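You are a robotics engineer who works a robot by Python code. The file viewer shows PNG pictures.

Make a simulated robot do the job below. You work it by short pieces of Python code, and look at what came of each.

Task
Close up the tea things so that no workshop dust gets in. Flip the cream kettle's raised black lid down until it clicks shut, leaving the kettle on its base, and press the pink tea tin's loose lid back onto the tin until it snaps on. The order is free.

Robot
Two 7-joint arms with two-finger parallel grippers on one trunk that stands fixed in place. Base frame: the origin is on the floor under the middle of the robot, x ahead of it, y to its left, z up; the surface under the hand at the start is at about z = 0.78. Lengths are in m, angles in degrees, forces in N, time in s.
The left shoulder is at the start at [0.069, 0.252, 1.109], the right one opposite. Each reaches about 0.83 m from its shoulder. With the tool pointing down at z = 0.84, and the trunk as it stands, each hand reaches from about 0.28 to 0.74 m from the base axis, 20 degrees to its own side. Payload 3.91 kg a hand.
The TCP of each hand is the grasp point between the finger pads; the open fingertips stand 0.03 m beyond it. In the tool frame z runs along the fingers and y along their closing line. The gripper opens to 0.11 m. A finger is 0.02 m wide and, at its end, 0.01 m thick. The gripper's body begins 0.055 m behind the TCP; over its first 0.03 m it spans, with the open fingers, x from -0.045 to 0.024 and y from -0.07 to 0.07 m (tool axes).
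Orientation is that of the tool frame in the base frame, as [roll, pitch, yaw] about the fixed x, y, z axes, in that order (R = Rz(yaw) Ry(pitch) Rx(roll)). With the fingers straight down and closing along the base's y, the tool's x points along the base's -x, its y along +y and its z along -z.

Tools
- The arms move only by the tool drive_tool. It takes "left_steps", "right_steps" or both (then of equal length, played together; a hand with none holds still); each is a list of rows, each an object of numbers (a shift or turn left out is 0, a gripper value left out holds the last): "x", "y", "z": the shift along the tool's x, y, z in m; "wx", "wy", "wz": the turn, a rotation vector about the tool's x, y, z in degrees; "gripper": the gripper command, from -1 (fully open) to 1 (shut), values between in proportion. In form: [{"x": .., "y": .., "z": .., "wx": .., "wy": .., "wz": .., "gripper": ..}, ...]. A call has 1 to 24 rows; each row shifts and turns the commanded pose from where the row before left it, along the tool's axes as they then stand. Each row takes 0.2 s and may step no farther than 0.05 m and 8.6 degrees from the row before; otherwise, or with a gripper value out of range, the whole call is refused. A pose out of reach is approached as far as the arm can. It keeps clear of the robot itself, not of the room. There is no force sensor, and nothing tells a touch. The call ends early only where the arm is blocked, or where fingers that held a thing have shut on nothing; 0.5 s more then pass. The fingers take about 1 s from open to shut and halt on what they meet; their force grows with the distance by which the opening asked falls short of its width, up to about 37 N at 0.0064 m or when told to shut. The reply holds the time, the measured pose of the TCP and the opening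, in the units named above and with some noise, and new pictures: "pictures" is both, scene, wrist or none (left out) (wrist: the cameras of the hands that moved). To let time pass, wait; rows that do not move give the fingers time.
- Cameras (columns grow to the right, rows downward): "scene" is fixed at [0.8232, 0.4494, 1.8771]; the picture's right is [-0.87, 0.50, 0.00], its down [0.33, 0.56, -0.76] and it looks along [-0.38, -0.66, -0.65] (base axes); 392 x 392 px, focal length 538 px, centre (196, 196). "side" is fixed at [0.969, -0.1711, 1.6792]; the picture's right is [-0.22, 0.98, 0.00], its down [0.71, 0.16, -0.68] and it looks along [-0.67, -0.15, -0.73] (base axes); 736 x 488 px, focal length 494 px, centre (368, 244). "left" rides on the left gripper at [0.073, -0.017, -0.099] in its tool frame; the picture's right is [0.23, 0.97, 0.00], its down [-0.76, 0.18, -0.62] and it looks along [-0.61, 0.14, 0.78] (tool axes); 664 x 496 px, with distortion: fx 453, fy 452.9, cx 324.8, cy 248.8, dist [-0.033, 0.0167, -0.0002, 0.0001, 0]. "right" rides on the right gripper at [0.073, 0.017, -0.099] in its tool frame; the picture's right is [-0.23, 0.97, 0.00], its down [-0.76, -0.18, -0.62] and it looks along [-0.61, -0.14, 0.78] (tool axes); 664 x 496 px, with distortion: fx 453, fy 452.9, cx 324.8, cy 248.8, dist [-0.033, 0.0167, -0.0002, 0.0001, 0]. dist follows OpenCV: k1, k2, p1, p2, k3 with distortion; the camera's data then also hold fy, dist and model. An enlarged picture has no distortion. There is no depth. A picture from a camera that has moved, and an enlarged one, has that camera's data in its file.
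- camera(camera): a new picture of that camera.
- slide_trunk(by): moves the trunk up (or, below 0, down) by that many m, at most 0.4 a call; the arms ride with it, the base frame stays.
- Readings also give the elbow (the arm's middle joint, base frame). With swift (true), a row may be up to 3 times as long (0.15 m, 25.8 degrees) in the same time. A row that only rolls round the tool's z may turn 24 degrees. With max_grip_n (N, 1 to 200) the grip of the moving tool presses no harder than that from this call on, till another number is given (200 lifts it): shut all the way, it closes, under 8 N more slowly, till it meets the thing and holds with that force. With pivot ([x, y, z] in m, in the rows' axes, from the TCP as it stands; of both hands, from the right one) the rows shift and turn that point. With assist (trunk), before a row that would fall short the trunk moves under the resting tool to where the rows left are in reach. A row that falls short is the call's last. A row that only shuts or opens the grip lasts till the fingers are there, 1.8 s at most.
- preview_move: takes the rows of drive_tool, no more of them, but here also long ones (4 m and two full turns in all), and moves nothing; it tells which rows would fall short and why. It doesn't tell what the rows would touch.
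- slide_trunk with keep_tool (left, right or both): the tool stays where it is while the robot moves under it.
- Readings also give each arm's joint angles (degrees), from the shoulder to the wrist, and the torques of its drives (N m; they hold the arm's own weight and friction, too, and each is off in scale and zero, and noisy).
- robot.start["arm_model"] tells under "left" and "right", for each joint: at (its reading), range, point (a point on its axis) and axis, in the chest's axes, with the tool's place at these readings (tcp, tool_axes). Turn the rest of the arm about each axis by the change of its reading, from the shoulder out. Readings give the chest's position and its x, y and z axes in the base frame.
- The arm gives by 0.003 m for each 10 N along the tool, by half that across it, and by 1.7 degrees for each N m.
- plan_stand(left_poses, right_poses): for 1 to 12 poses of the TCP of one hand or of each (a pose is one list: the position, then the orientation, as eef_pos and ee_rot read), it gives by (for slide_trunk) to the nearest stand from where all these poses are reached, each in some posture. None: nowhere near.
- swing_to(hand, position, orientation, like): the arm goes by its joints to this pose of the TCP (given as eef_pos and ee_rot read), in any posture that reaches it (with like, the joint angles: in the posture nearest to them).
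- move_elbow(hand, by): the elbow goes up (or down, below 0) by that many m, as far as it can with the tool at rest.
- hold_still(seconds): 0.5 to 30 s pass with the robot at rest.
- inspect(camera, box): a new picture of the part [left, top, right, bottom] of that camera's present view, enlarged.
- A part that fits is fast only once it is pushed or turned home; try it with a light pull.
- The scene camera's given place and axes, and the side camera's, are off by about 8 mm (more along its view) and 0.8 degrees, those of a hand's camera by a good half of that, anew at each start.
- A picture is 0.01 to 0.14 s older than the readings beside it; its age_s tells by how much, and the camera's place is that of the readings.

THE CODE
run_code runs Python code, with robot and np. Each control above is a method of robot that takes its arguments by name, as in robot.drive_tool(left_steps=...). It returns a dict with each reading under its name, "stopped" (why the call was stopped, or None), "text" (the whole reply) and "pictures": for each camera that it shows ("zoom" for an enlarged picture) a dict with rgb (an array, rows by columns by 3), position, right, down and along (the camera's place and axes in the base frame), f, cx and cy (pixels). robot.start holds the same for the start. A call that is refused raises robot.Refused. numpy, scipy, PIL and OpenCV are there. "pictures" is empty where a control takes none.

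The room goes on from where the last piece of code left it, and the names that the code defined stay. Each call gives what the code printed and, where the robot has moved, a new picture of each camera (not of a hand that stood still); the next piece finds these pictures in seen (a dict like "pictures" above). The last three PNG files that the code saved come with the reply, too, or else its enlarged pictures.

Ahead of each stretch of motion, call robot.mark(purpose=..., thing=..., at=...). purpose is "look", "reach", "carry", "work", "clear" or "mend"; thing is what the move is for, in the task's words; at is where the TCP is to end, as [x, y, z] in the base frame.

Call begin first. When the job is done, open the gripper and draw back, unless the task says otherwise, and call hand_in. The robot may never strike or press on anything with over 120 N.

Request:
begin()

```text
The code runs in /workdir/runs/start0.
clock: 0.0
left_eef_pos: [0.3653, -0.0236, 1.3003]
left_ee_rot: [-180.0, 0.0, -180.0]
left_gripper_width: 0.1099
left_joint angles: [162.0, 3.2, -75.5, 71.4, -50.7, 115.2, -97.0]
left_joint torques: [11.99, 2.77, 5.31, -3.67, -0.02, 0.11, 0.03]
left_elbow: [0.3097, 0.2425, 1.3421]
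right_eef_pos: [0.3465, -0.379, 1.1819]
right_ee_rot: [-179.9, 0.1, -180.0]
right_gripper_width: 0.1098
right_joint angles: [32.3, 122.3, 25.7, 113.3, 131.6, -99.9, 33.7]
right_joint torques: [8.18, 8.91, 8.96, -6.06, -0.05, -0.1, 0.0]
right_elbow: [0.085, -0.5274, 1.3015]
trunk travel left (down, up): [-0.374, 0.141]
chest position: [0.0514, -0.0002, 1.1196]
chest axes: [[0.874, -0.0002, -0.4859], [0.0002, 1.0, 0.0], [0.4859, -0.0001, 0.874]]
at 0 s; pictures: scene, right, left, side
```

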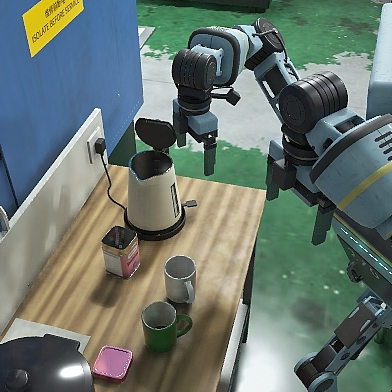

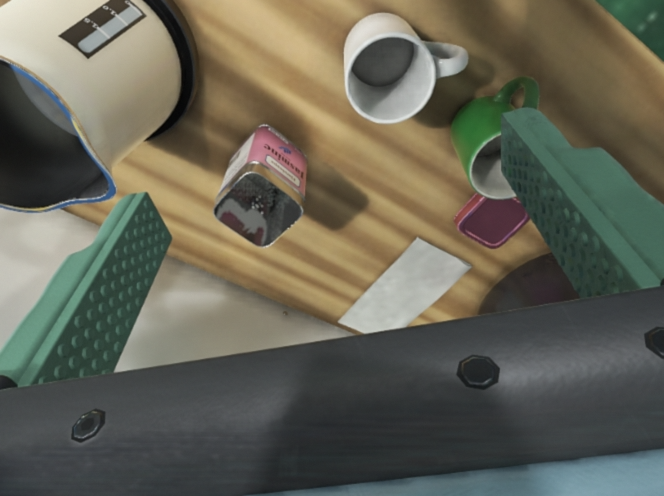

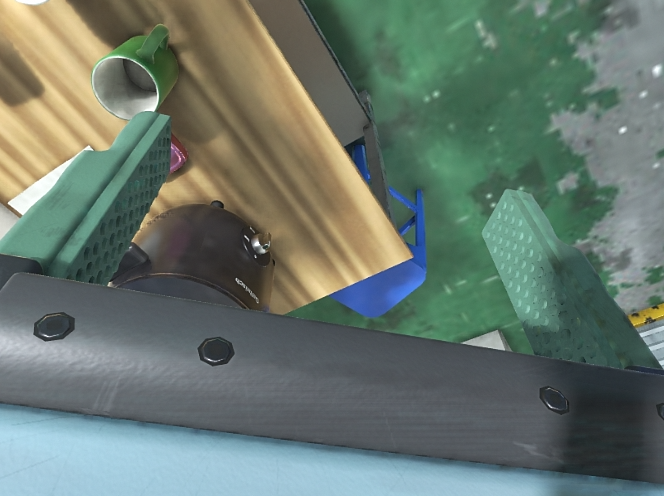

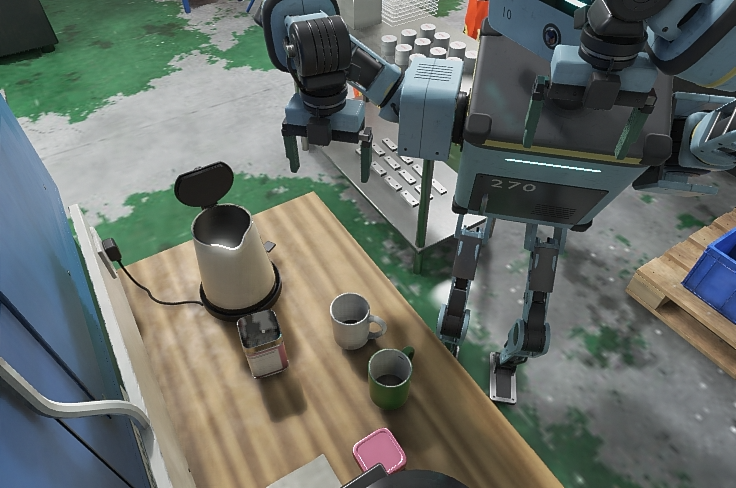

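```python
import json
print(robot.start.keys())
for k,v in robot.start.items():
    if k not in('pictures','text'): print(k, v)
for k,p in robot.start['pictures'].items():
    print(k,{a:b for a,b in p.items() if a!='rgb'})
z1=robot.inspect(camera='side',box=[150,150,330,330])
print({a:b for a,b in z1['pictures']['zoom'].items() if a!='rgb'}, z1['pictures']['zoom']['rgb'].shape)
z2=robot.inspect(camera='side',box=[215,295,310,390])
z3=robot.inspect(camera='side',box=[335,405,425,488])
```

```text
dict_keys(['stopped', 'text', 'clock', 'left_eef_pos', 'left_ee_rot', 'left_gripper_width', 'left_joint angles', 'left_joint torques', 'left_elbow', 'right_eef_pos', 'right_ee_rot', 'right_gripper_width', 'right_joint angles', 'right_joint torques', 'right_elbow', 'trunk travel left (down, up)', 'chest position', 'chest axes', 'pictures', 'arm_model'])
stopped None
clock 0.0
left_eef_pos [0.3653, -0.0236, 1.3003]
left_ee_rot [-180.0, 0.0, -180.0]
left_gripper_width 0.1099
left_joint angles [162.0, 3.2, -75.5, 71.4, -50.7, 115.2, -97.0]
left_joint torques [11.99, 2.77, 5.31, -3.67, -0.02, 0.11, 0.03]
left_elbow [0.3097, 0.2425, 1.3421]
right_eef_pos [0.3465, -0.379, 1.1819]
right_ee_rot [-179.9, 0.1, -180.0]
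right_gripper_width 0.1098
right_joint angles [32.3, 122.3, 25.7, 113.3, 131.6, -99.9, 33.7]
right_joint torques [8.18, 8.91, 8.96, -6.06, -0.05, -0.1, 0.0]
right_elbow [0.085, -0.5274, 1.3015]
trunk travel left (down, up) [-0.374, 0.141]
chest position [0.0514, -0.0002, 1.1196]
chest axes [[0.874, -0.0002, -0.4859], [0.0002, 1.0, 0.0], [0.4859, -0.0001, 0.874]]
arm_model {'left': {'at': [161.95, 3.22, -75.54, 71.36, -50.68, 115.16, -97.01], 'range': [[-66.0, 170.0], [-23.0, 147.0], [-147.0, 147.0], [2.0, 144.0], [-164.0, 164.0], [-115.0, 115.0], [-172.0, 172.0]], 'point': [[0.02, 0.182, 0.0], [0.02, 0.252, 0.0], [0.0509, 0.2576, 0.0948], [0.1163, 0.2417, 0.3198], [0.1164, 0.1643, 0.3874], [0.0934, -0.0233, 0.4763], [0.1201, -0.0234, 0.4283]], 'axis': [[0.0, -1.0, 0.0], [-0.9508, 0.0, 0.3098], [-0.3093, -0.0562, -0.9493], [0.925, -0.2492, -0.2866], [0.1101, 0.8981, -0.4257], [0.8674, 0.1223, 0.4823], [-0.486, 0.0004, 0.874]], 'slides': [False, False, False, False, False, False, False], 'tcp': [0.1857, -0.0234, 0.3103], 'tool_axes': [[-0.874, -0.0002, -0.486], [0.0, 1.0, -0.0005], [0.486, -0.0004, -0.874]]}, 'right': {'at': [32.33, 122.28, 25.66, 113.3, 131.59, -99.87, 33.74], 'range': [[-66.0, 170.0], [-23.0, 147.0], [-147.0, 147.0], [2.0, 144.0], [-164.0, 164.0], [-115.0, 115.0], [-172.0, 172.0]], 'point': [[0.02, -0.182, 0.0], [0.02, -0.252, 0.0], [-0.0085, -0.3364, 0.0451], [-0.0581, -0.5264, 0.1739], [0.003, -0.4932, 0.2497], [0.1351, -0.379, 0.3642], [0.1619, -0.379, 0.3162]], 'axis': [[0.0, -1.0, 0.0], [-0.845, 0.0, -0.5348], [-0.2856, -0.8455, 0.4512], [-0.7735, 0.4814, 0.4123], [0.6326, 0.5468, 0.5485], [0.4846, -0.8319, 0.2704], [0.4867, -0.0004, -0.8736]], 'slides': [False, False, False, False, False, False, False], 'tcp': [0.2276, -0.3791, 0.1983], 'tool_axes':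 [[-0.8736, 0.0006, -0.4867], [0.0007, 1.0, 0.0], [0.4867, -0.0004, -0.8736]]}}
scene {'position': array([0.8232, 0.4494, 1.8771]), 'right': array([-0.8656,  0.5007,  0.    ]), 'down': array([ 0.3255,  0.5628, -0.7598]), 'along': array([-0.3805, -0.6577, -0.6501]), 'f': 538.5, 'cx': 196.0, 'cy': 196.0, 'age_s': 0.101}
right {'position': array([ 0.2743, -0.3626,  1.2802]), 'right': array([ 0.227 ,  0.9739, -0.0018]), 'down': array([ 0.7621, -0.1765,  0.623 ]), 'along': array([ 0.6064, -0.1429, -0.7822]), 'f': 453.0, 'cx': 324.8, 'cy': 248.8, 'fy': 452.9, 'dist': array([-0.033 ,  0.0167, -0.0002,  0.0001,  0.    ]), 'model': 'radial', 'age_s': 0.106}
left {'position': array([ 0.2927, -0.0402,  1.3976]), 'right': array([-2.278e-01,  9.737e-01, -4.000e-04]), 'down': array([0.7604, 0.1781, 0.6246]), 'along': array([ 0.6082,  0.1421, -0.7809]), 'f': 453.0, 'cx': 324.8, 'cy': 248.8, 'fy': 452.9, 'dist': array([-0.033 ,  0.0167, -0.0002,  0.0001,  0.    ]), 'model': 'radial', 'age_s': 0.105}
side {'position': array([ 0.969 , -0.1711,  1.6792]), 'right': array([-0.2152,  0.9766,  0.    ]), 'down': array([ 0.7118,  0.1569, -0.6846]), 'along': array([-0.6686, -0.1473, -0.7289]), 'f': 493.5, 'cx': 368.0, 'cy': 244.0, 'age_s': 0.091}
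{'position': array([ 0.969 , -0.1711,  1.6792]), 'right': array([-0.2152,  0.9766,  0.    ]), 'down': array([ 0.7118,  0.1569, -0.6846]), 'along': array([-0.6686, -0.1473, -0.7289]), 'f': 1337.8, 'cx': 715.0, 'cy': 254.8, 'age_s': 0.091} (488, 736, 3)
at 0 s; pictures: 002_zoom.png, 003_zoom.png, 004_zoom.png
```

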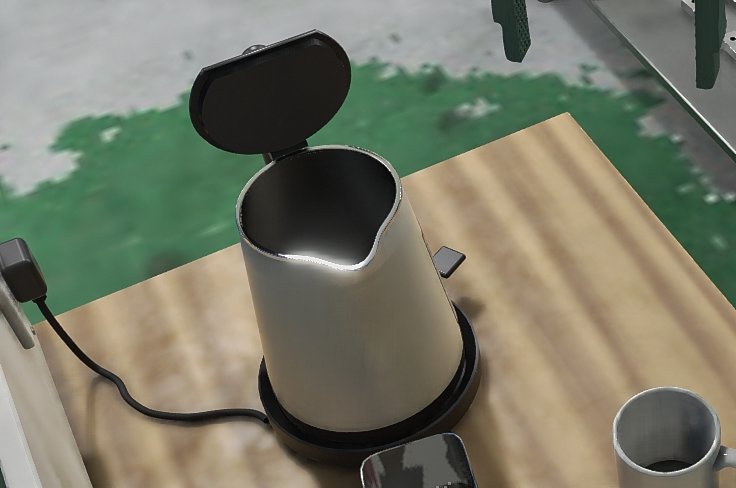

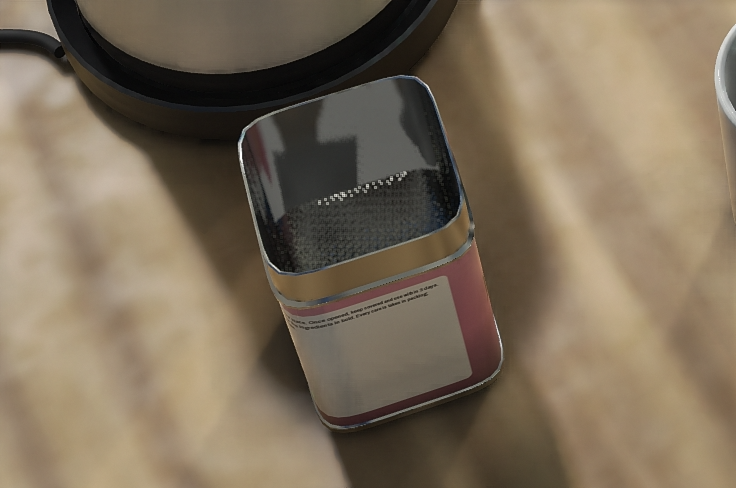

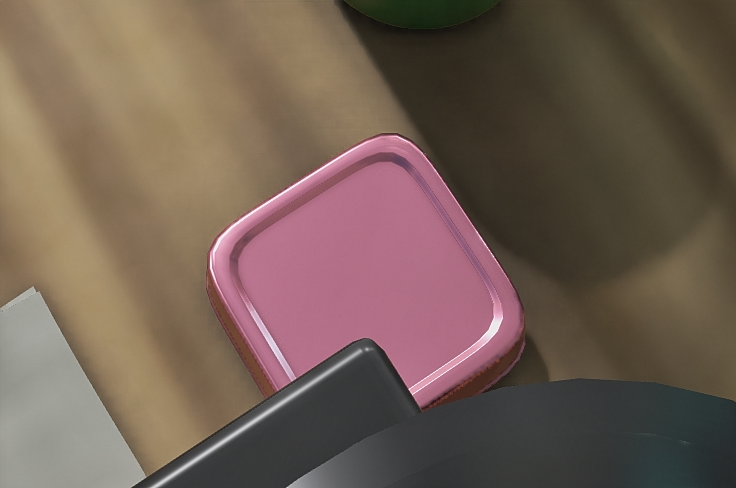

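```python
Z={}
Z['side_k']=z1['pictures']['zoom'];Z['side_t']=z2['pictures']['zoom'];Z['side_l']=z3['pictures']['zoom']
Z['sc_k']=robot.inspect(camera='scene',box=[90,110,220,245])['pictures']['zoom']
Z['sc_t']=robot.inspect(camera='scene',box=[88,218,154,284])['pictures']['zoom']
Z['sc_l']=robot.inspect(camera='scene',box=[75,326,141,392])['pictures']['zoom']
```

```text
at 0 s; pictures: 005_zoom.png, 006_zoom.png, 007_zoom.png
```

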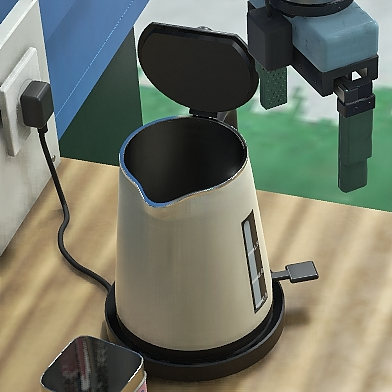

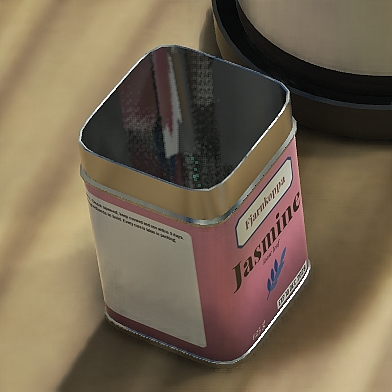

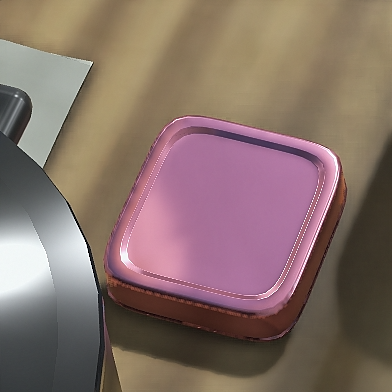

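```python
Z['r_t']=robot.inspect(camera='right',box=[190,115,330,255])['pictures']['zoom']
Z['r_l']=robot.inspect(camera='right',box=[440,170,560,270])['pictures']['zoom']
Z['l_l']=robot.inspect(camera='left',box=[80,110,300,320])['pictures']['zoom']
```

```text
at 0 s; pictures: 008_zoom.png, 009_zoom.png, 010_zoom.png
```

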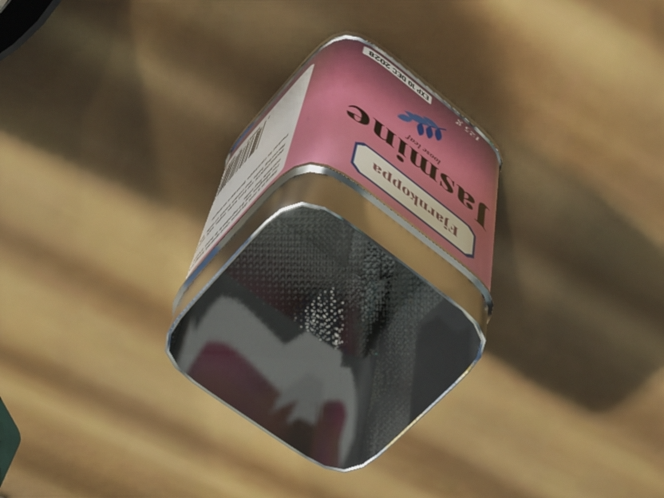

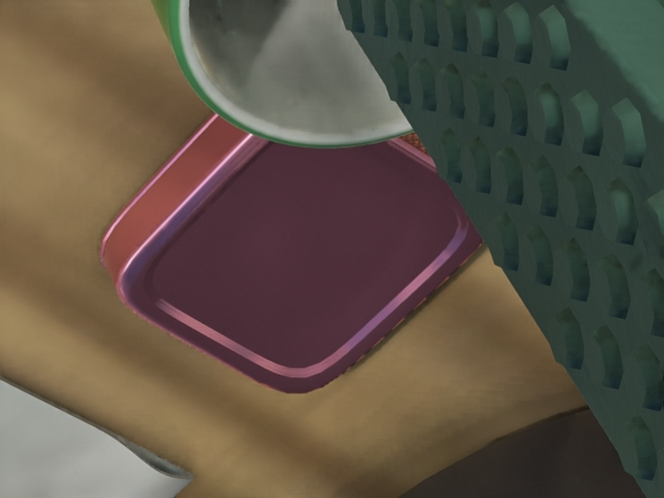

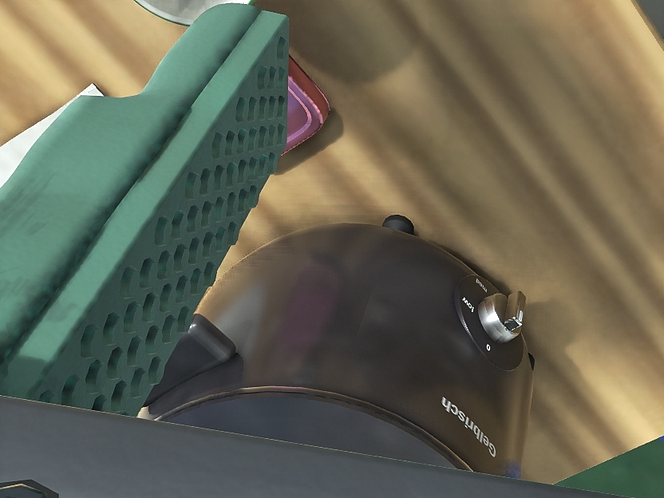

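```python
import cv2
from scipy.spatial.transform import Rotation as Rot
from scipy.optimize import least_squares
from PIL import Image, ImageDraw
S=robot.start['pictures']
def ray(c,u,v):
    fx=c['f'];fy=c.get('fy',fx)
    if 'dist' in c and c['dist'] is not None:
        K=np.array([[fx,0,c['cx']],[0,fy,c['cy']],[0,0,1]])
        x,y=cv2.undistortPoints(np.array([[[u,v]]],float),K,np.array(c['dist'],float))[0,0]
    else:
        x=(u-c['cx'])/fx;y=(v-c['cy'])/fy
    d=np.array(c['along'])+x*np.array(c['right'])+y*np.array(c['down'])
    return np.array(c['position'],float),d/np.linalg.norm(d)
def proj(c,P):
    P=np.atleast_2d(P)-np.array(c['position'])
    z=P@np.array(c['along']);x=P@np.array(c['right'])/z;y=P@np.array(c['down'])/z
    if 'dist' in c and c['dist'] is not None:
        k1,k2,p1,p2,k3=c['dist'];r2=x*x+y*y;s=1+k1*r2+k2*r2*r2+k3*r2**3
        x,y=x*s+2*p1*x*y+p2*(r2+2*x*x),y*s+p1*(r2+2*y*y)+2*p2*x*y
    return np.stack([c['cx']+c['f']*x,c['cy']+c.get('fy',c['f'])*y],1)
def onz(c,u,v,z):
    o,d=ray(c,u,v);return o+d*(z-o[2])/d[2]
def tri(*obs):
    A=np.zeros((3,3));b=np.zeros(3);rs=[]
    for c,u,v in obs:
        o,d=ray(c,u,v);M=np.eye(3)-np.outer(d,d);A+=M;b+=M@o;rs.append((o,d))
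    P=np.linalg.solve(A,b)
    return P.round(4),[round(float(np.linalg.norm(np.cross(P-o,d))),4) for o,d in rs]
np.set_printoptions(precision=4,suppress=True)
print('spout',tri((Z['side_k'],360,268),(Z['sc_k'],155,205),(S['right'],115,194)))
print('hinge',tri((Z['side_k'],288,151),(Z['sc_k'],205,114)))
print('knob',tri((Z['side_k'],254,49),(Z['sc_k'],204,28)))
print('switch',tri((Z['side_k'],448,260),(Z['sc_k'],302,270)))
print('lid corner A',tri((Z['side_k'],320,30),(Z['sc_k'],238,36)))
print('lid corner B',tri((Z['side_k'],203,68),(Z['sc_k'],152,22)))
# tin corners
print('tin', tri((Z['side_t'],460,213),(Z['sc_t'],208,190),(Z['r_t'],484,342)))
print('tin', tri((Z['side_t'],282,273),(Z['sc_t'],81,142),(Z['r_t'],345,470)))
print('tin', tri((Z['side_t'],245,128),(Z['sc_t'],163,45),(Z['r_t'],168,342)))
print('tin', tri((Z['side_t'],416,77),(Z['sc_t'],289,92),(Z['r_t'],302,204)))
print('tin bottom', tri((Z['side_t'],498,378),(Z['sc_t'],228,366),(Z['r_t'],501,160)))
print('tin bottom', tri((Z['side_t'],335,431),(Z['sc_t'],107,315)))
print('lid', tri((Z['side_l'],210,248),(Z['sc_l'],176,119),(Z['r_l'],122,292)))
print('lid', tri((Z['side_l'],396,134),(Z['sc_l'],337,158)))
print('lid', tri((Z['side_l'],520,330),(Z['sc_l'],279,311)))
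print('lid', tri((Z['r_l'],303,392),(Z['sc_l'],107,270)))
print('table corner',tri((S['side'],313,192),(S['scene'],266,190)))
for n,(u,v) in dict(a=(313,192),b=(563,487),c=(122,268),d=(192,480)).items(): print(n,onz(S['side'],u,v,0.78))
print('green mug',tri((S['side'],390,366),(S['scene'],159,315),(S['left'],126,87)))
print('white mug',tri((S['side'],350,308),(S['scene'],180,267),(S['right'],392,78)))
```

```text
spout (array([ 0.4078, -0.5491,  1.0035]), [0.0061, 0.0064, 0.0017])
hinge (array([ 0.3136, -0.6422,  1.0111]), [0.006, 0.006])
knob (array([ 0.306 , -0.6496,  1.0995]), [0.0062, 0.0062])
switch (array([ 0.2555, -0.5624,  0.8503]), [0.0063, 0.0063])
lid corner A (array([ 0.2963, -0.6003,  1.116 ]), [0.0055, 0.0055])
lid corner B (array([ 0.3521, -0.6595,  1.1161]), [0.0053, 0.0053])
tin (array([ 0.5159, -0.4405,  0.904 ]), [0.0061, 0.0049, 0.0022])
tin (array([ 0.5515, -0.4936,  0.9031]), [0.0063, 0.0054, 0.0018])
tin (array([ 0.4971, -0.5296,  0.9032]), [0.0058, 0.0062, 0.0022])
tin (array([ 0.4623, -0.4762,  0.9041]), [0.0063, 0.005, 0.0019])
tin bottom (array([ 0.5178, -0.4398,  0.7924]), [0.0073, 0.0061, 0.0024])
tin bottom (array([ 0.559 , -0.4837,  0.8082]), [0.0055, 0.0055])
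lid (array([ 0.648 , -0.2723,  0.8085]), [0.0053, 0.0043, 0.0019])
lid (array([ 0.6054, -0.2212,  0.8187]), [0.0042, 0.0042])
lid (array([ 0.6513, -0.1755,  0.8145]), [0.0055, 0.0055])
lid (array([ 0.6928, -0.2285,  0.8079]), [0.0013, 0.0013])
table corner (array([ 0.0079, -0.5364,  0.812 ]), [0.0079, 0.0079])
a [-0.0163 -0.5444  0.78  ]
b [0.6289 0.0953 0.78  ]
c [ 0.3476 -0.9102  0.78  ]
d [ 0.7549 -0.5291  0.78  ]
green mug (array([ 0.5206, -0.2297,  0.8822]), [0.0025, 0.0095, 0.0087])
white mug (array([ 0.4128, -0.3347,  0.8853]), [0.0063, 0.0054, 0.0024])
at 0 s; pictures: none, as the robot has not moved
```

```python
Z['side_rg']=robot.inspect(camera='side',box=[265,105,385,190])['pictures']['zoom']
Z['side_lg']=robot.inspect(camera='side',box=[510,75,660,175])['pictures']['zoom']
Z['sc_rg']=robot.inspect(camera='scene',box=[160,100,240,180])['pictures']['zoom']
```

```text
at 0 s; pictures: 011_zoom.png, 012_zoom.png, 013_zoom.png
```

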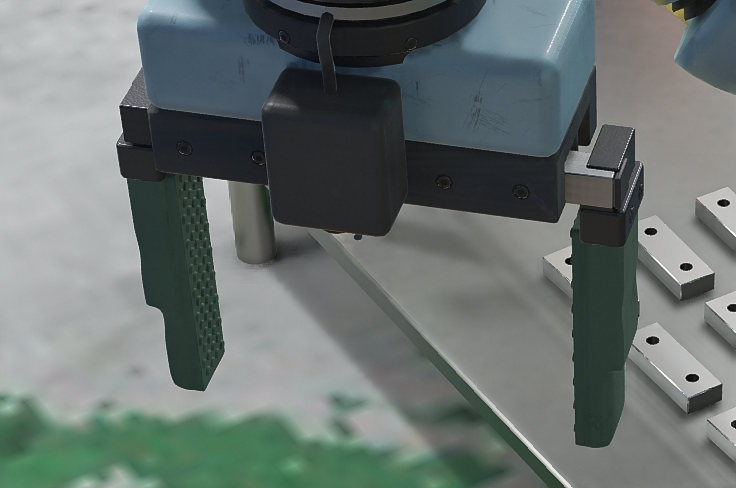

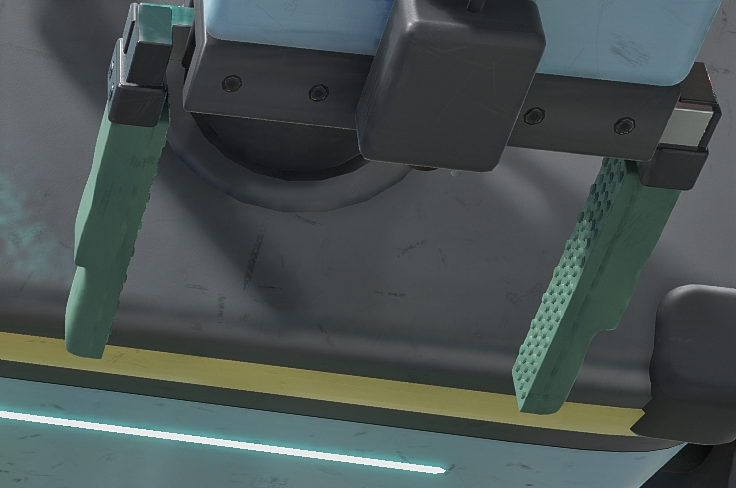

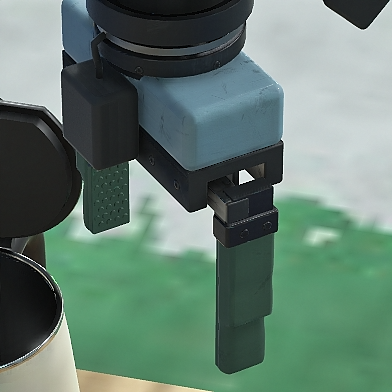

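```python
Z['sc_lg']=robot.inspect(camera='scene',box=[250,160,340,250])['pictures']['zoom']
Z['sc_c']=robot.inspect(camera='scene',box=[0,272,120,392])['pictures']['zoom']
Z['side_kl']=robot.inspect(camera='side',box=[160,155,280,255])['pictures']['zoom']
```

```text
at 0 s; pictures: 014_zoom.png, 015_zoom.png, 016_zoom.png
```

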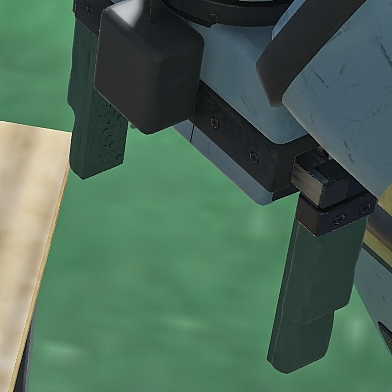

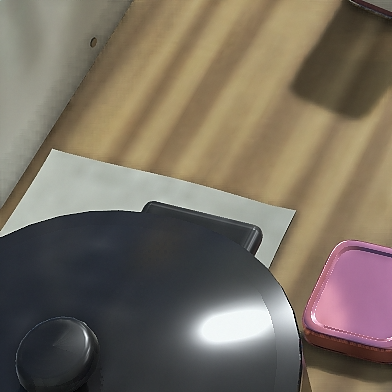

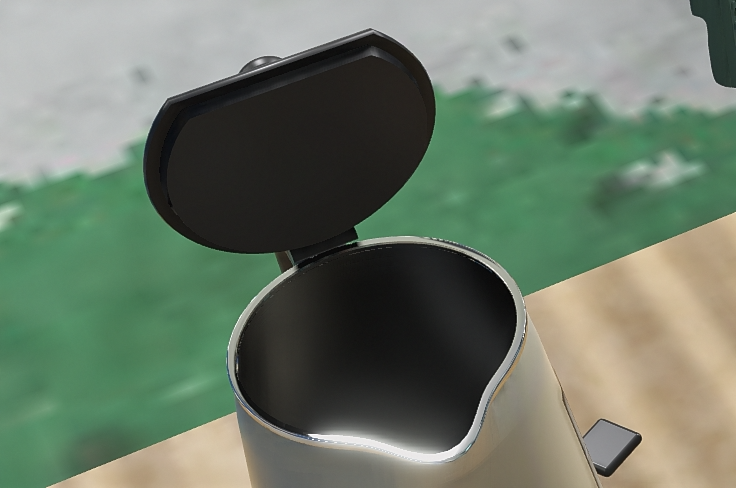

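```python
def toolR(rpy): return Rot.from_euler('xyz',rpy,degrees=True).as_matrix()
def corr(c,p):
    # correction in the camera's own axes
    A=np.stack([c['right'],c['down'],c['along']],1)
    A2=A@Rot.from_rotvec(p[3:6]).as_matrix()
    d=dict(c);d['position']=np.array(c['position'])+A@p[:3];d['right'],d['down'],d['along']=A2.T
    return d
for k in S: Z[k]=S[k]
def camof(n):
    if n.startswith('side'):return 'side'
    if n.startswith('sc'):return 'scene'
    if n.startswith('r'):return 'right'
    return 'left'
st=robot.start
HP={'R':(np.array(st['right_eef_pos']),toolR(st['right_ee_rot'])),'L':(np.array(st['left_eef_pos']),toolR(st['left_ee_rot']))}
# (picture,u,v,hand,sign x tool,sign y)
FT=[('side_rg',204,390,'R',-1,-1),('side_rg',224,351,'R',1,-1),('side_rg',575,444,'R',-1,1),
('sc_rg',93,234,'R',-1,-1),('sc_rg',129,222,'R',1,-1),('sc_rg',216,363,'R',-1,1),
('side_lg',101,358,'L',-1,-1),('side_lg',521,411,'L',-1,1),('side_lg',513,373,'L',1,1),
('sc_lg',80,180,'L',-1,-1),('sc_lg',122,162,'L',1,-1),('sc_lg',267,358,'L',-1,1),
('right',147,193,'R',1,-1),('right',172,237,'R',-1,-1),('right',503,114,'R',1,1),('right',501,170,'R',-1,1),
('left',170,116,'L',1,-1),('left',170,170,'L',-1,-1),('left',505,190,'L',1,1),('left',482,234,'L',-1,1)]
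PT={'spout':[('side_k',360,268),('sc_k',155,205),('right',115,194)],
'hinge':[('side_k',288,151),('sc_k',205,114)],
'switch':[('side_k',448,260),('sc_k',302,270)],
'lidA':[('side_k',317,30),('sc_k',236,35)],'lidB':[('side_k',203,68),('sc_k',152,22)],
't1':[('side_t',460,213),('sc_t',208,190),('r_t',484,342)],
't2':[('side_t',282,273),('sc_t',81,142),('r_t',345,470)],
't3':[('side_t',245,128),('sc_t',163,45),('r_t',168,342)],
't4':[('side_t',416,77),('sc_t',289,92),('r_t',302,204)],
'paper1':[('side_l',35,287),('sc_l',93,61),('r_l',193,478),('l_l',94,83)],
'paper2':[('sc_c',52,149),('right',338,321)],
'wm':[('side',350,308),('scene',180,267),('right',392,78)],
'gm':[('side',390,366),('scene',159,315),('left',126,87)],
'tc':[('side_k',568,112),('sc_lg',72,132)],
'ch':[('side_l',370,343),('sc_c',259,228)],
}
names=['scene','side','right','left']
def triu(obs):
    A=np.zeros((3,3));b=np.zeros(3)
    for c,u,v in obs:
        o,d=ray(c,u,v);M=np.eye(3)-np.outer(d,d);A+=M;b+=M@o
    return np.linalg.solve(A,b)
def res(x,verbose=False):
    C={n:x[6*i:6*i+6] for i,n in enumerate(names)};w=x[24];r=[]
    for n,u,v,h,sx,sy in FT:
        c=corr(Z[n],C[camof(n)]);P=HP[h][0]+HP[h][1]@np.array([sx*w,sy*(0.055+x[25]),0.03+x[26]])
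        e=(proj(c,P)[0]-[u,v])/c['f']*np.linalg.norm(P-c['position'])
        r+=list(e/0.0008)
        if verbose:print(n,e)
    for k,obs in PT.items():
        ob=[(corr(Z[n],C[camof(n)]),u,v) for n,u,v in obs];P=triu(ob);es=[]
        for c,u,v in ob:
            e=(proj(c,P)[0]-[u,v])/c['f']*np.linalg.norm(P-c['position']);r+=list(e/0.001);es.append(np.linalg.norm(e))
        if verbose:print(k,P,np.array(es))
    for n in names:
        s=1 if n in('scene','side') else 0.55
        r+=list(C[n][:3]/(np.array([0.006,0.006,0.01])*s))+list(C[n][3:]/np.radians(0.6*s))
    r+=[(w-0.009)/0.002,x[25]/0.001,x[26]/0.001]
    return np.array(r)
x0=np.zeros(27);x0[24]=0.009
sol=least_squares(res,x0,x_scale=0.01,loss='soft_l1')
res(sol.x,True);print(sol.x[:24].reshape(4,6),sol.x[24:])
CC={n:sol.x[6*i:6*i+6] for i,n in enumerate(names)}
def cam(n): return corr(Z[n],CC[camof(n)])
```

```text
side_rg [0.0002 0.0002]
side_rg [0.0003 0.0002]
side_rg [-0.0004 -0.    ]
sc_rg [0.0002 0.    ]
sc_rg [-0.0003  0.0001]
sc_rg [-0.0002  0.0002]
side_lg [0.     0.0004]
side_lg [-0.0002  0.0002]
side_lg [ 0.0001 -0.0005]
sc_lg [ 0.0012 -0.0003]
sc_lg [0.     0.0005]
sc_lg [-0.     -0.0001]
right [-0.0004 -0.0002]
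right [-0.0003  0.0004]
right [-0.0001 -0.0001]
right [0.0008 0.0004]
left [0.0001 0.    ]
left [-0.0004 -0.0005]
left [0.0004 0.0006]
left [-0.0005 -0.0004]
spout [ 0.4076 -0.5542  0.9916] [0.0008 0.0008 0.0003]
hinge [ 0.3035 -0.6594  0.987 ] [0.0003 0.0002]
switch [ 0.243  -0.5803  0.8199] [0.0003 0.0002]
lidA [ 0.2886 -0.6152  1.0972] [0.     0.0002]
lidB [ 0.3437 -0.6745  1.0961] [0.0002 0.0003]
t1 [ 0.5159 -0.4446  0.8914] [0.0015 0.0009 0.0013]
t2 [ 0.5516 -0.4986  0.8899] [0.0016 0.0001 0.0013]
t3 [ 0.4968 -0.5354  0.8893] [0.0005 0.0008 0.0005]
t4 [ 0.4621 -0.4811  0.8907] [0.0007 0.0005 0.001 ]
paper1 [ 0.6742 -0.2929  0.8338] [0.0259 0.0038 0.024  0.0125]
paper2 [ 0.8034 -0.4737  0.7749] [0.0008 0.0009]
wm [ 0.4126 -0.3375  0.8732] [0.0004 0.0012 0.001 ]
gm [ 0.5322 -0.2254  0.8933] [0.0083 0.0037 0.0084]
tc [-0.0132 -0.5546  0.778 ] [0.0001 0.0002]
ch [ 0.7129 -0.2122  0.9412] [0.0003 0.0002]
[[ 0.001   0.0004  0.0039 -0.0087 -0.0006  0.0031]
 [ 0.0067  0.0001  0.0064 -0.0021 -0.0143 -0.0022]
 [ 0.0041  0.0009  0.0053  0.0127 -0.0161  0.0024]
 [-0.0069 -0.0054 -0.0047 -0.0467  0.0099 -0.0127]] [ 0.0093  0.0005 -0.0002]
at 0 s; pictures: none, as the robot has not moved
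```

```python
PT['paper1']=[('side_l',35,287),('sc_l',93,61),('right',417,237),('l_l',94,83)]
sol=least_squares(res,x0,x_scale=0.01,loss='soft_l1')
res(sol.x,True);print(sol.x[:24].reshape(4,6),sol.x[24:])
CC={n:sol.x[6*i:6*i+6] for i,n in enumerate(names)}
def T(*o): return tri(*[(cam(n),u,v) for n,u,v in o])
print('tin bottom', T(('side_t',498,378),('sc_t',228,366),('r_t',501,160)))
print('lid', T(('side_l',210,248),('sc_l',176,119),('r_l',122,292)))
print('lid', T(('side_l',396,134),('sc_l',337,158)))
print('lid', T(('side_l',520,330),('sc_l',279,311)))
print('lid', T(('r_l',303,392),('sc_l',107,270)))
print('knob',T(('side_k',254,49),('sc_k',204,28)))
print('hinge ends',T(('side_kl',355,236),('sc_k',220,117)),T(('side_kl',293,260),('sc_k',190,112)))
for uv in [(0,235),(70,212),(140,210),(200,225),(250,255),(285,295),(300,340),(300,380)]:
    print('cooker rim', onz(cam('sc_c'),*uv,0.96))
for uv in [(290,487),(420,415),(580,378),(735,400)]: print('cooker rim s', onz(cam('side_l'),*uv,0.96))
for uv in [(145,420),(220,396),(300,390),(400,420),(470,470)]: print('cooker rim l', onz(cam('l_l'),*uv,0.96))
print('handle', onz(cam('sc_c'),148,203,0.941))
```

```text
side_rg [-0.0002  0.0001]
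side_rg [-0.0002  0.0001]
side_rg [ 0.0001 -0.    ]
sc_rg [ 0.0003 -0.0002]
sc_rg [-0.     -0.0001]
sc_rg [0.     0.0003]
side_lg [0.0004 0.0003]
side_lg [-0.0002  0.0001]
side_lg [-0.0002 -0.0006]
sc_lg [ 0.0007 -0.0004]
sc_lg [-0.0003  0.0003]
sc_lg [-0.0003  0.0002]
right [ 0.     -0.0005]
right [0. 0.]
right [-0.0002  0.0002]
right [0.0004 0.0004]
left [0.0001 0.0002]
left [-0.0003 -0.0001]
left [0.0003 0.    ]
left [-0.0002 -0.0003]
spout [ 0.4094 -0.5509  0.9945] [0.0007 0.0007 0.0003]
hinge [ 0.3075 -0.6528  0.9925] [0.0004 0.0003]
switch [ 0.2482 -0.5726  0.8286] [0.0004 0.0002]
lidA [ 0.2917 -0.6111  1.1003] [0.0001 0.    ]
lidB [ 0.3468 -0.6695  1.0995] [0.     0.0001]
t1 [ 0.5178 -0.441   0.896 ] [0.0006 0.0008 0.0006]
t2 [ 0.5534 -0.4943  0.895 ] [0.0002 0.0006 0.0007]
t3 [ 0.4988 -0.5307  0.8944] [0.0004 0.0005 0.0009]
t4 [ 0.4641 -0.4772  0.8953] [0.0001 0.0008 0.0007]
paper1 [ 0.6654 -0.324   0.784 ] [0.0003 0.0003 0.0004 0.    ]
paper2 [ 0.8036 -0.4647  0.7851] [0.0003 0.0004]
wm [ 0.4144 -0.3348  0.8772] [0.0007 0.0009 0.0012]
gm [ 0.523  -0.2341  0.8764] [0.0011 0.0014 0.0004]
tc [-0.0025 -0.5439  0.7912] [0.0003 0.0001]
ch [ 0.7121 -0.2141  0.9371] [0.0006 0.0005]
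[[ 0.003   0.0018  0.005  -0.0076 -0.0024  0.0012]
 [-0.0027  0.0027  0.0059  0.0008 -0.003  -0.0013]
 [ 0.0015 -0.0002  0.0033  0.0028 -0.0004  0.0031]
 [-0.0044  0.0013 -0.0051 -0.0029 -0.0053 -0.0057]] [ 0.0094  0.0008 -0.0001]
tin bottom (array([ 0.5195, -0.4404,  0.7833]), [0.0005, 0.0005, 0.0002])
lid (array([ 0.6497, -0.2721,  0.8015]), [0.0012, 0.0013, 0.0007])
lid (array([ 0.602 , -0.2261,  0.7978]), [0.0002, 0.0002])
lid (array([ 0.6484, -0.1797,  0.7937]), [0.0012, 0.0012])
lid (array([ 0.6971, -0.225 ,  0.7994]), [0.0005, 0.0005])
knob (array([ 0.3002, -0.6596,  1.0826]), [0.0007, 0.0007])
hinge ends (array([ 0.2965, -0.643 ,  0.9911]), [0.0003, 0.0003]) (array([ 0.3202, -0.6589,  0.9956]), [0.0004, 0.0004])
cooker rim [ 0.8509 -0.2716  0.96  ]
cooker rim [ 0.8098 -0.2665  0.96  ]
cooker rim [ 0.7724 -0.2466  0.96  ]
cooker rim [ 0.7444 -0.218   0.96  ]
cooker rim [ 0.7256 -0.1831  0.96  ]
cooker rim [ 0.7174 -0.1474  0.96  ]
cooker rim [ 0.7206 -0.1158  0.96  ]
cooker rim [ 0.7298 -0.0926  0.96  ]
cooker rim s [ 0.756  -0.2242  0.96  ]
cooker rim s [ 0.734 -0.198  0.96 ]
cooker rim s [ 0.7176 -0.1627  0.96  ]
cooker rim s [ 0.7146 -0.1264  0.96  ]
cooker rim l [ 0.7729 -0.2352  0.96  ]
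cooker rim l [ 0.7433 -0.1926  0.96  ]
cooker rim l [ 0.7279 -0.1487  0.96  ]
cooker rim l [ 0.738 -0.092  0.96 ]
cooker rim l [ 0.7697 -0.0477  0.96  ]
handle [ 0.7655 -0.2635  0.941 ]
at 0 s; pictures: none, as the robot has not moved
```

```python
Z['side_b']=robot.inspect(camera='side',box=[0,300,240,488])['pictures']['zoom']
Z['sc_b']=robot.inspect(camera='scene',box=[0,150,130,280])['pictures']['zoom']
R0=toolR([180,0,180])
def ori(yaw,lean=0,side=0):
    # yaw from the start orientation; lean>0 tips the hand's top toward tool +x (camera side); side>0 tips the top toward tool -y
    return Rot.from_euler('z',yaw,degrees=True).as_matrix()@R0@Rot.from_euler('y',-lean,degrees=True).as_matrix()@Rot.from_euler('x',-side,degrees=True).as_matrix()
def rpy(R): return Rot.from_matrix(R).as_euler('xyz',degrees=True)
def rows_from(p,R,poses):
    rows=[]
    for q in poses:
        p2,R2=q[0],q[1]
        d=R.T@(np.array(p2)-p);w=Rot.from_matrix(R.T@R2).as_rotvec(degrees=True)
        r=dict(x=float(d[0]),y=float(d[1]),z=float(d[2]),wx=float(w[0]),wy=float(w[1]),wz=float(w[2]))
        if len(q)>2 and q[2] is not None:r['gripper']=float(q[2])
        rows.append(r);p,R=np.array(p2,float),R2
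    return rows
CMD=[np.array(st['right_eef_pos']),toolR(st['right_ee_rot'])]
print(ori(-45,10), ori(-46,0,15))
plan=[([0.257,-0.663,1.16],ori(-46)),([0.257,-0.663,1.11],ori(-46)),([0.33,-0.59,1.09],ori(-46)),([0.35,-0.573,1.03],ori(-46)),([0.40,-0.52,1.09],ori(-46)),([0.62,-0.22,1.0],ori(-45,8)),([0.646,-0.222,0.815],ori(-45,8)),([0.62,-0.22,0.96],ori(-45,8)),([0.506,-0.482,0.96],ori(-56,8)),([0.506,-0.482,0.90],ori(-56,8))]
print(robot.preview_move(right_steps=rows_from(*CMD,plan))['text'])
print(robot.plan_stand(right_poses=[list(map(float,p))+list(map(float,rpy(R))) for p,R in plan])['text'])
```

```text
[[-0.6964  0.7071  0.1228]
 [ 0.6964  0.7071 -0.1228]
 [-0.1736  0.     -0.9848]] [[-0.6947  0.6948  0.1862]
 [ 0.7193  0.671   0.1798]
 [ 0.      0.2588 -0.9659]]
right hand would fall short: row 6, 7, 8 (row 6: joint 2 at its end (1 is at the shoulder); short by 0.013 m and 0.0 degrees; another posture of the arm reaches the last pose; with assist the robot looks for a place from which the rows are in reach)
by: 0.0
at 0 s; pictures: scene, side, 017_zoom.png, 018_zoom.png
```

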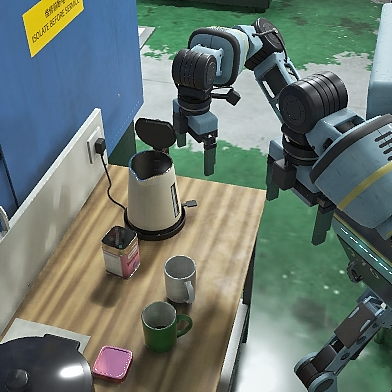

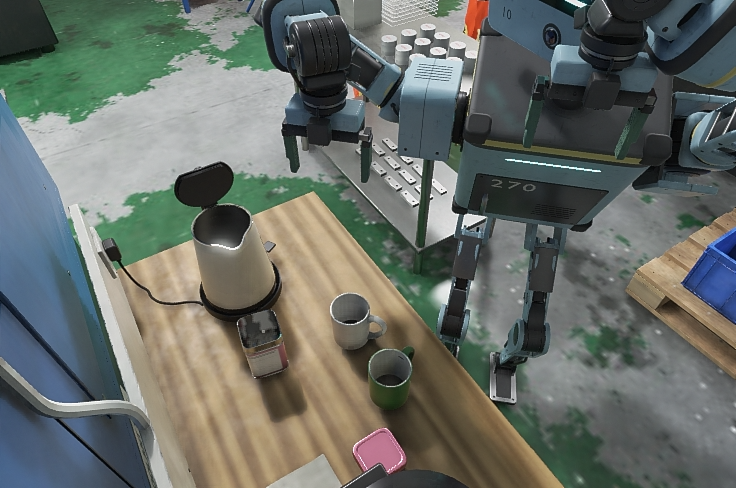

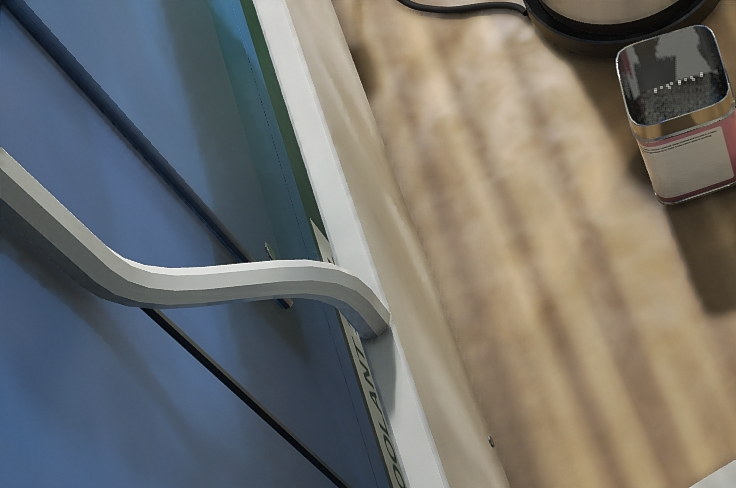

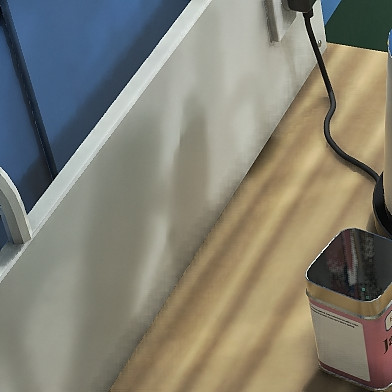

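```python
AM=st['arm_model']['right']
def fk(q,cp,cA,full=False):
    Rm=np.eye(3);t=np.zeros(3);pts=[]
    for i in range(7):
        a=np.array(AM['axis'][i]);p=np.array(AM['point'][i])
        pts.append(Rm@p+t)
        Ri=Rot.from_rotvec(a/np.linalg.norm(a)*np.radians(q[i]-AM['at'][i])).as_matrix()
        t=Rm@(p-Ri@p)+t;Rm=Rm@Ri
    P=Rm@np.array(AM['tcp'])+t;A=Rm@np.array(AM['tool_axes']).T
    if full: return cp+cA@P,cA@A,[cp+cA@p for p in pts]
    return cp+cA@P,cA@A
cp=np.array(st['chest position']);cA=np.array(st['chest axes']).T
q0=np.array(st['right_joint angles'])
print(fk(q0,cp,cA,True))
lo,hi=np.array(AM['range']).T
def ik(p,R,qi,cp,cA,w=1e-5):
    def f(q):
        P,A=fk(q,cp,cA);return np.r_[P-p,0.2*Rot.from_matrix(A.T@R).as_rotvec(),w*(q-qi)]
    s=least_squares(f,np.clip(qi,lo+.1,hi-.1),bounds=(lo,hi));return s.x,np.linalg.norm(s.fun[:6])
q=q0.copy();pp,RR=CMD
for p,R in plan:
    for s in np.linspace(0,1,6)[1:]:
        q,e=ik(pp+(np.array(p)-pp)*s,RR@Rot.from_rotvec(s*Rot.from_matrix(RR.T@R).as_rotvec()).as_matrix(),q,cp,cA)
    pp,RR=np.array(p),R
    print(p,q.round(0),round(e,4),fk(q,cp,cA,True)[2][3])
for lean,side in [(8,0),(15,0),(20,0)]:
    pl=plan[:5]+[([0.62,-0.22,1.0],ori(-45,lean)),([0.645,-0.221,0.815],ori(-45,lean))]
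    print(lean,robot.preview_move(right_steps=rows_from(*CMD,pl))['text'])
print(robot.preview_move(right_steps=rows_from(*CMD,plan[:6]))['text'])
```

```text
(array([ 0.3465, -0.3793,  1.1824]), array([[-1.    , -0.0003,  0.0004],
       [-0.0003,  1.    , -0.0009],
       [-0.0004, -0.0009, -1.    ]]), [array([ 0.0688, -0.1822,  1.1099]), array([ 0.0688, -0.2522,  1.1099]), array([ 0.0658, -0.3366,  1.1632]), array([ 0.0851, -0.5265,  1.2999]), array([ 0.1753, -0.4933,  1.3365]), array([ 0.3464, -0.3791,  1.3723]), array([ 0.3465, -0.3791,  1.3174])])
[0.257, -0.663, 1.16] [  74.  115.  -25.   85.  107. -113.   30.] 0.0 [-0.0036 -0.5586  1.2216]
[0.257, -0.663, 1.11] [  81.  116.  -38.   91.  107. -105.   31.] 0.0 [-0.0193 -0.5585  1.2102]
[0.33, -0.59, 1.09] [  72.  105.  -25.  100.  105. -107.   49.] 0.0 [ 0.0369 -0.5764  1.184 ]
[0.35, -0.573, 1.03] [ 71. 104. -32. 104. 103. -97.  53.] 0.0 [ 0.0448 -0.5792  1.1743]
[0.4, -0.52, 1.09] [ 154.   83.  -98.  100.   99. -115.   64.] 0.0 [ 0.1283 -0.579   1.1459]
[0.62, -0.22, 1.0] [ 134.   30. -102.   76.   96.  -89.   89.] 0.0 [ 0.3614 -0.3955  1.184 ]
[0.646, -0.222, 0.815] [ 117.   25. -107.   66.   88.  -72.   87.] 0.0 [ 0.3815 -0.3683  1.0904]
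[0.62, -0.22, 0.96] [ 131.   31. -103.   78.   94.  -86.   91.] 0.0 [ 0.3641 -0.398   1.166 ]
[0.506, -0.482, 0.96] [ 137.   71. -106.   96.   88.  -89.   80.] 0.0 [ 0.1986 -0.5582  1.1438]
[0.506, -0.482, 0.9] [ 131.   71. -109.   96.   85.  -81.   82.] 0.0 [ 0.2015 -0.5583  1.129 ]
8 right hand would fall short: row 6, 7 (row 6: joint 2 at its end (1 is at the shoulder); short by 0.013 m and 0.0 degrees; another posture of the arm reaches the last pose; with assist the robot looks for a place from which the rows are in reach)
15 right hand would fall short: row 6, 7 (row 6: joint 2 at its end (1 is at the shoulder); short by 0.011 m and 0.0 degrees; another posture of the arm reaches the last pose; with assist the robot looks for a place from which the rows are in reach)
20 right hand would fall short: row 6, 7 (row 6: joint 2 at its end (1 is at the shoulder); short by 0.011 m and 1.0 degrees; another posture of the arm reaches the last pose; with assist the robot looks for a place from which the rows are in reach)
right hand would fall short: row 6 (row 6: joint 2 at its end (1 is at the shoulder); short by 0.013 m and 0.0 degrees; another posture of the arm reaches the last pose; with assist the robot looks for a place from which the rows are in reach)
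at 0 s; pictures: scene, side
```

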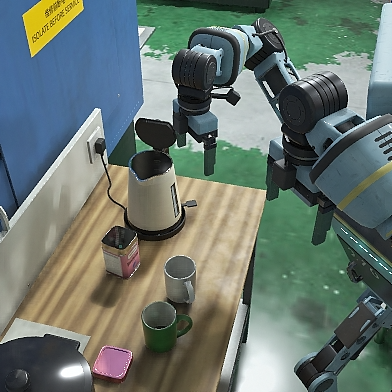

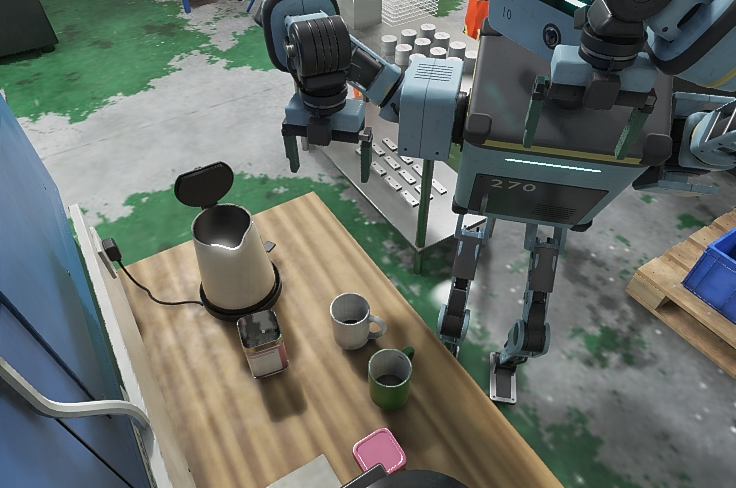

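```python
from scipy.interpolate import PchipInterpolator, CubicSpline
from scipy.spatial.transform import Slerp
def path(wps,n,grip=None,ease=True):
    P=np.array([CMD[0]]+[w[0] for w in wps],float);Rs=Rot.from_matrix([CMD[1]]+[w[1] for w in wps])
    d=np.linalg.norm(np.diff(P,axis=0),axis=1)+0.1*(Rs[:-1].inv()*Rs[1:]).magnitude()+1e-6
    s=np.r_[0,np.cumsum(d)];s/=s[-1]
    sp=CubicSpline(s,P,bc_type='natural');sl=Slerp(s,Rs)
    v=np.array([min(1,(i+.7)/2.2,(n-i-.3)/2.6) for i in range(n)]) if ease else np.ones(n)
    t=np.clip(np.cumsum(v)/v.sum(),0,1)
    return [(sp(a),sl(a).as_matrix(),grip) for a in t]
LOG=[]
def go(poses,**kw):
    r=robot.drive_tool(right_steps=rows_from(*CMD,poses),**kw)
    CMD[0],CMD[1]=np.array(poses[-1][0],float),poses[-1][1]
    rep(r);return r
def rep(r):
    LOG.append(r)
    print('t',r['clock'],'stopped',r['stopped'],'pos',r['right_eef_pos'],'err',np.array(r['right_eef_pos'])-CMD[0],'roterr',Rot.from_matrix(CMD[1].T@toolR(r['right_ee_rot'])).as_rotvec(degrees=True).round(2),'w',r['right_gripper_width'])
    print('  q',r['right_joint angles'],'tq',r['right_joint torques'],'chest',r['chest position'])
H=np.array([0.308,-0.651,0.993]);a=np.radians(44);U=np.array([np.cos(a),np.sin(a),0]);V=np.array([-U[1],U[0],0]);K=np.array([0,0,1.])
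def kp(u,v,z): return np.array([H[0],H[1],0])+u*U+v*V+z*K
p1=kp(-0.052,0.05,1.15)
ps=path([(kp(0.03,0.135,1.185),ori(-30)),(p1,ori(-46))],10,grip=1)
for p in ps: print(p[0],(p[0]-H)@U,(p[0]-H)@V)
print(robot.preview_move(right_steps=rows_from(*CMD,ps))['text'])
robot.mark(purpose='reach',thing="the cream kettle's raised black lid",at=p1.tolist())
r=go(ps)
```

```text
[ 0.3372 -0.3882  1.1833] 0.20351316765180452 0.16875052237540453
[ 0.3149 -0.4108  1.1864] 0.17179794483593738 0.16803717438203603
[ 0.2877 -0.4405  1.1895] 0.1316335914002772 0.16548805026444527
[ 0.2642 -0.4714  1.1908] 0.09324630610416794 0.15965125480705594
[ 0.2459 -0.5039  1.1892] 0.05748599110130781 0.1489544234560514
[ 0.2346 -0.5387  1.1839] 0.02520112781719719 0.13182782008095678
[ 0.2308 -0.5758  1.1746] -0.0033246783196884443 0.10774675943292973
[ 0.2322 -0.6146  1.1624] -0.029232044279844282 0.07882144406421017
[ 0.2347 -0.6405  1.1537] -0.04540697655308064 0.05849437313640366
[ 0.2359 -0.6512  1.15  ] -0.0519999999999999 0.05000000000000017
every row is in reach
t 2.5 stopped None pos [0.2385, -0.6513, 1.1503] err [ 0.0026 -0.0001  0.0003] roterr [ 0.   0.3 -0.1] w 0.0
  q [68.3, 128.6, -34.9, 91.0, 119.7, -99.7, 25.5] tq [1.53, 11.46, 10.42, -3.84, -0.07, -0.01, -0.02] chest [0.0515, -0.0001, 1.1192]
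at 2 s; pictures: scene, right, side
```

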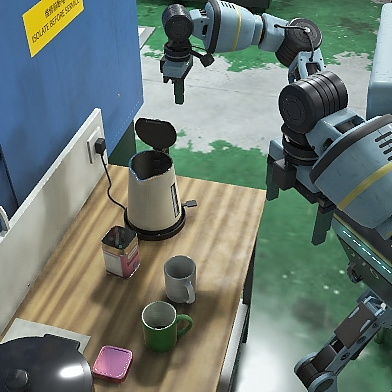

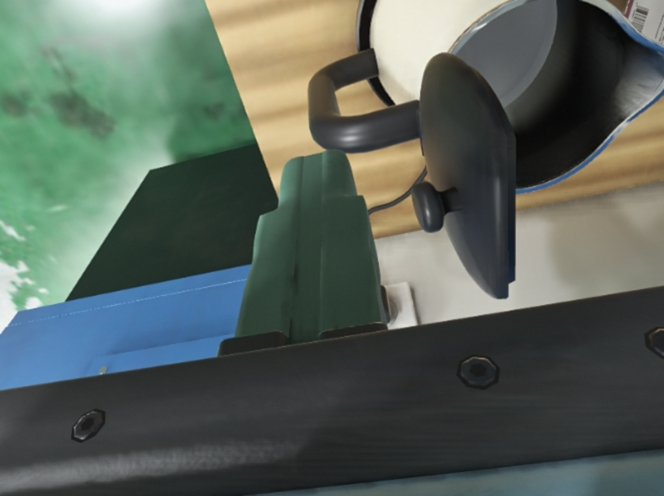

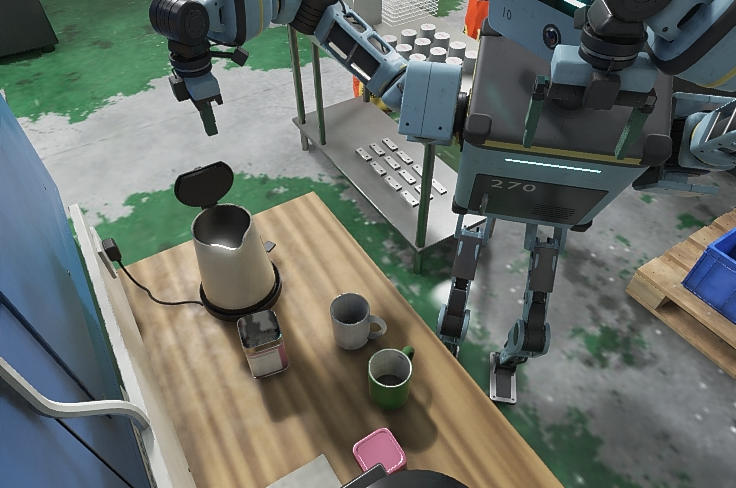

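```python
Z['r1']=seen['right']
zz=robot.inspect(camera='right',box=[380,40,600,310]);Z['r1_k']=zz['pictures']['zoom']
print({k:v for k,v in zz.items() if k!='pictures'})
def uvz(P): 
    P=np.array(P);return np.array([(P-H)@U,(P-H)@V,P[2]])
for nm,o in dict(A=[('side_k',317,30),('sc_k',236,35),('r1',508,126)],B=[('side_k',203,68),('sc_k',152,22),('r1',508,297)],knob=[('side_kl',263,72),('sc_k',204,35),('r1',427,206)]).items():
    P,e=T(*o);print(nm,P,uvz(P),e)
pts=[onz(cam('side_kl'),*uv,0.993) for uv in [(228,360),(250,302),(400,237),(470,247),(520,295),(525,335),(245,410),(290,438)]]
pts=np.array(pts)
s=least_squares(lambda x:np.linalg.norm(pts[:,:2]-x[:2],axis=1)-x[2],[0.35,-0.6,0.06]);print(s.x,uvz([*s.x[:2],0.993]),s.fun)
pts=np.array([onz(cam('sc_k'),*uv,0.993) for uv in [(119,158),(130,134),(160,118),(230,128),(248,155),(238,177),(205,192),(124,175)]])
s=least_squares(lambda x:np.linalg.norm(pts[:,:2]-x[:2],axis=1)-x[2],[0.35,-0.6,0.06]);print(s.x,uvz([*s.x[:2],0.993]),s.fun)
```

```text
{'stopped': None, 'text': '1.82 times; it has an f, cx and cy of its own', '1.82 times; it has an f, cx and cy of its own': ''}
A [ 0.2905 -0.6108  1.0992] [0.0153 0.0411 1.0992] [0.0009, 0.0014, 0.0022]
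B [ 0.3475 -0.6686  1.1002] [ 0.0162 -0.0401  1.1002] [0.0004, 0.0002, 0.0002]
knob [ 0.2993 -0.6599  1.0758] [-0.0124 -0.0004  1.0758] [0.0011, 0.0009, 0.0011]
[ 0.353  -0.6071  0.0596] [0.0628 0.0003 0.993 ] [-0.0011  0.0001  0.0002  0.0007 -0.0008 -0.0002  0.0002  0.0008]
[ 0.3535 -0.6065  0.0602] [0.0636 0.0004 0.993 ] [-0.0014  0.0004  0.002  -0.0021 -0.0003  0.0017 -0.0002 -0.0002]
at 2 s; pictures: 030_zoom.png
```

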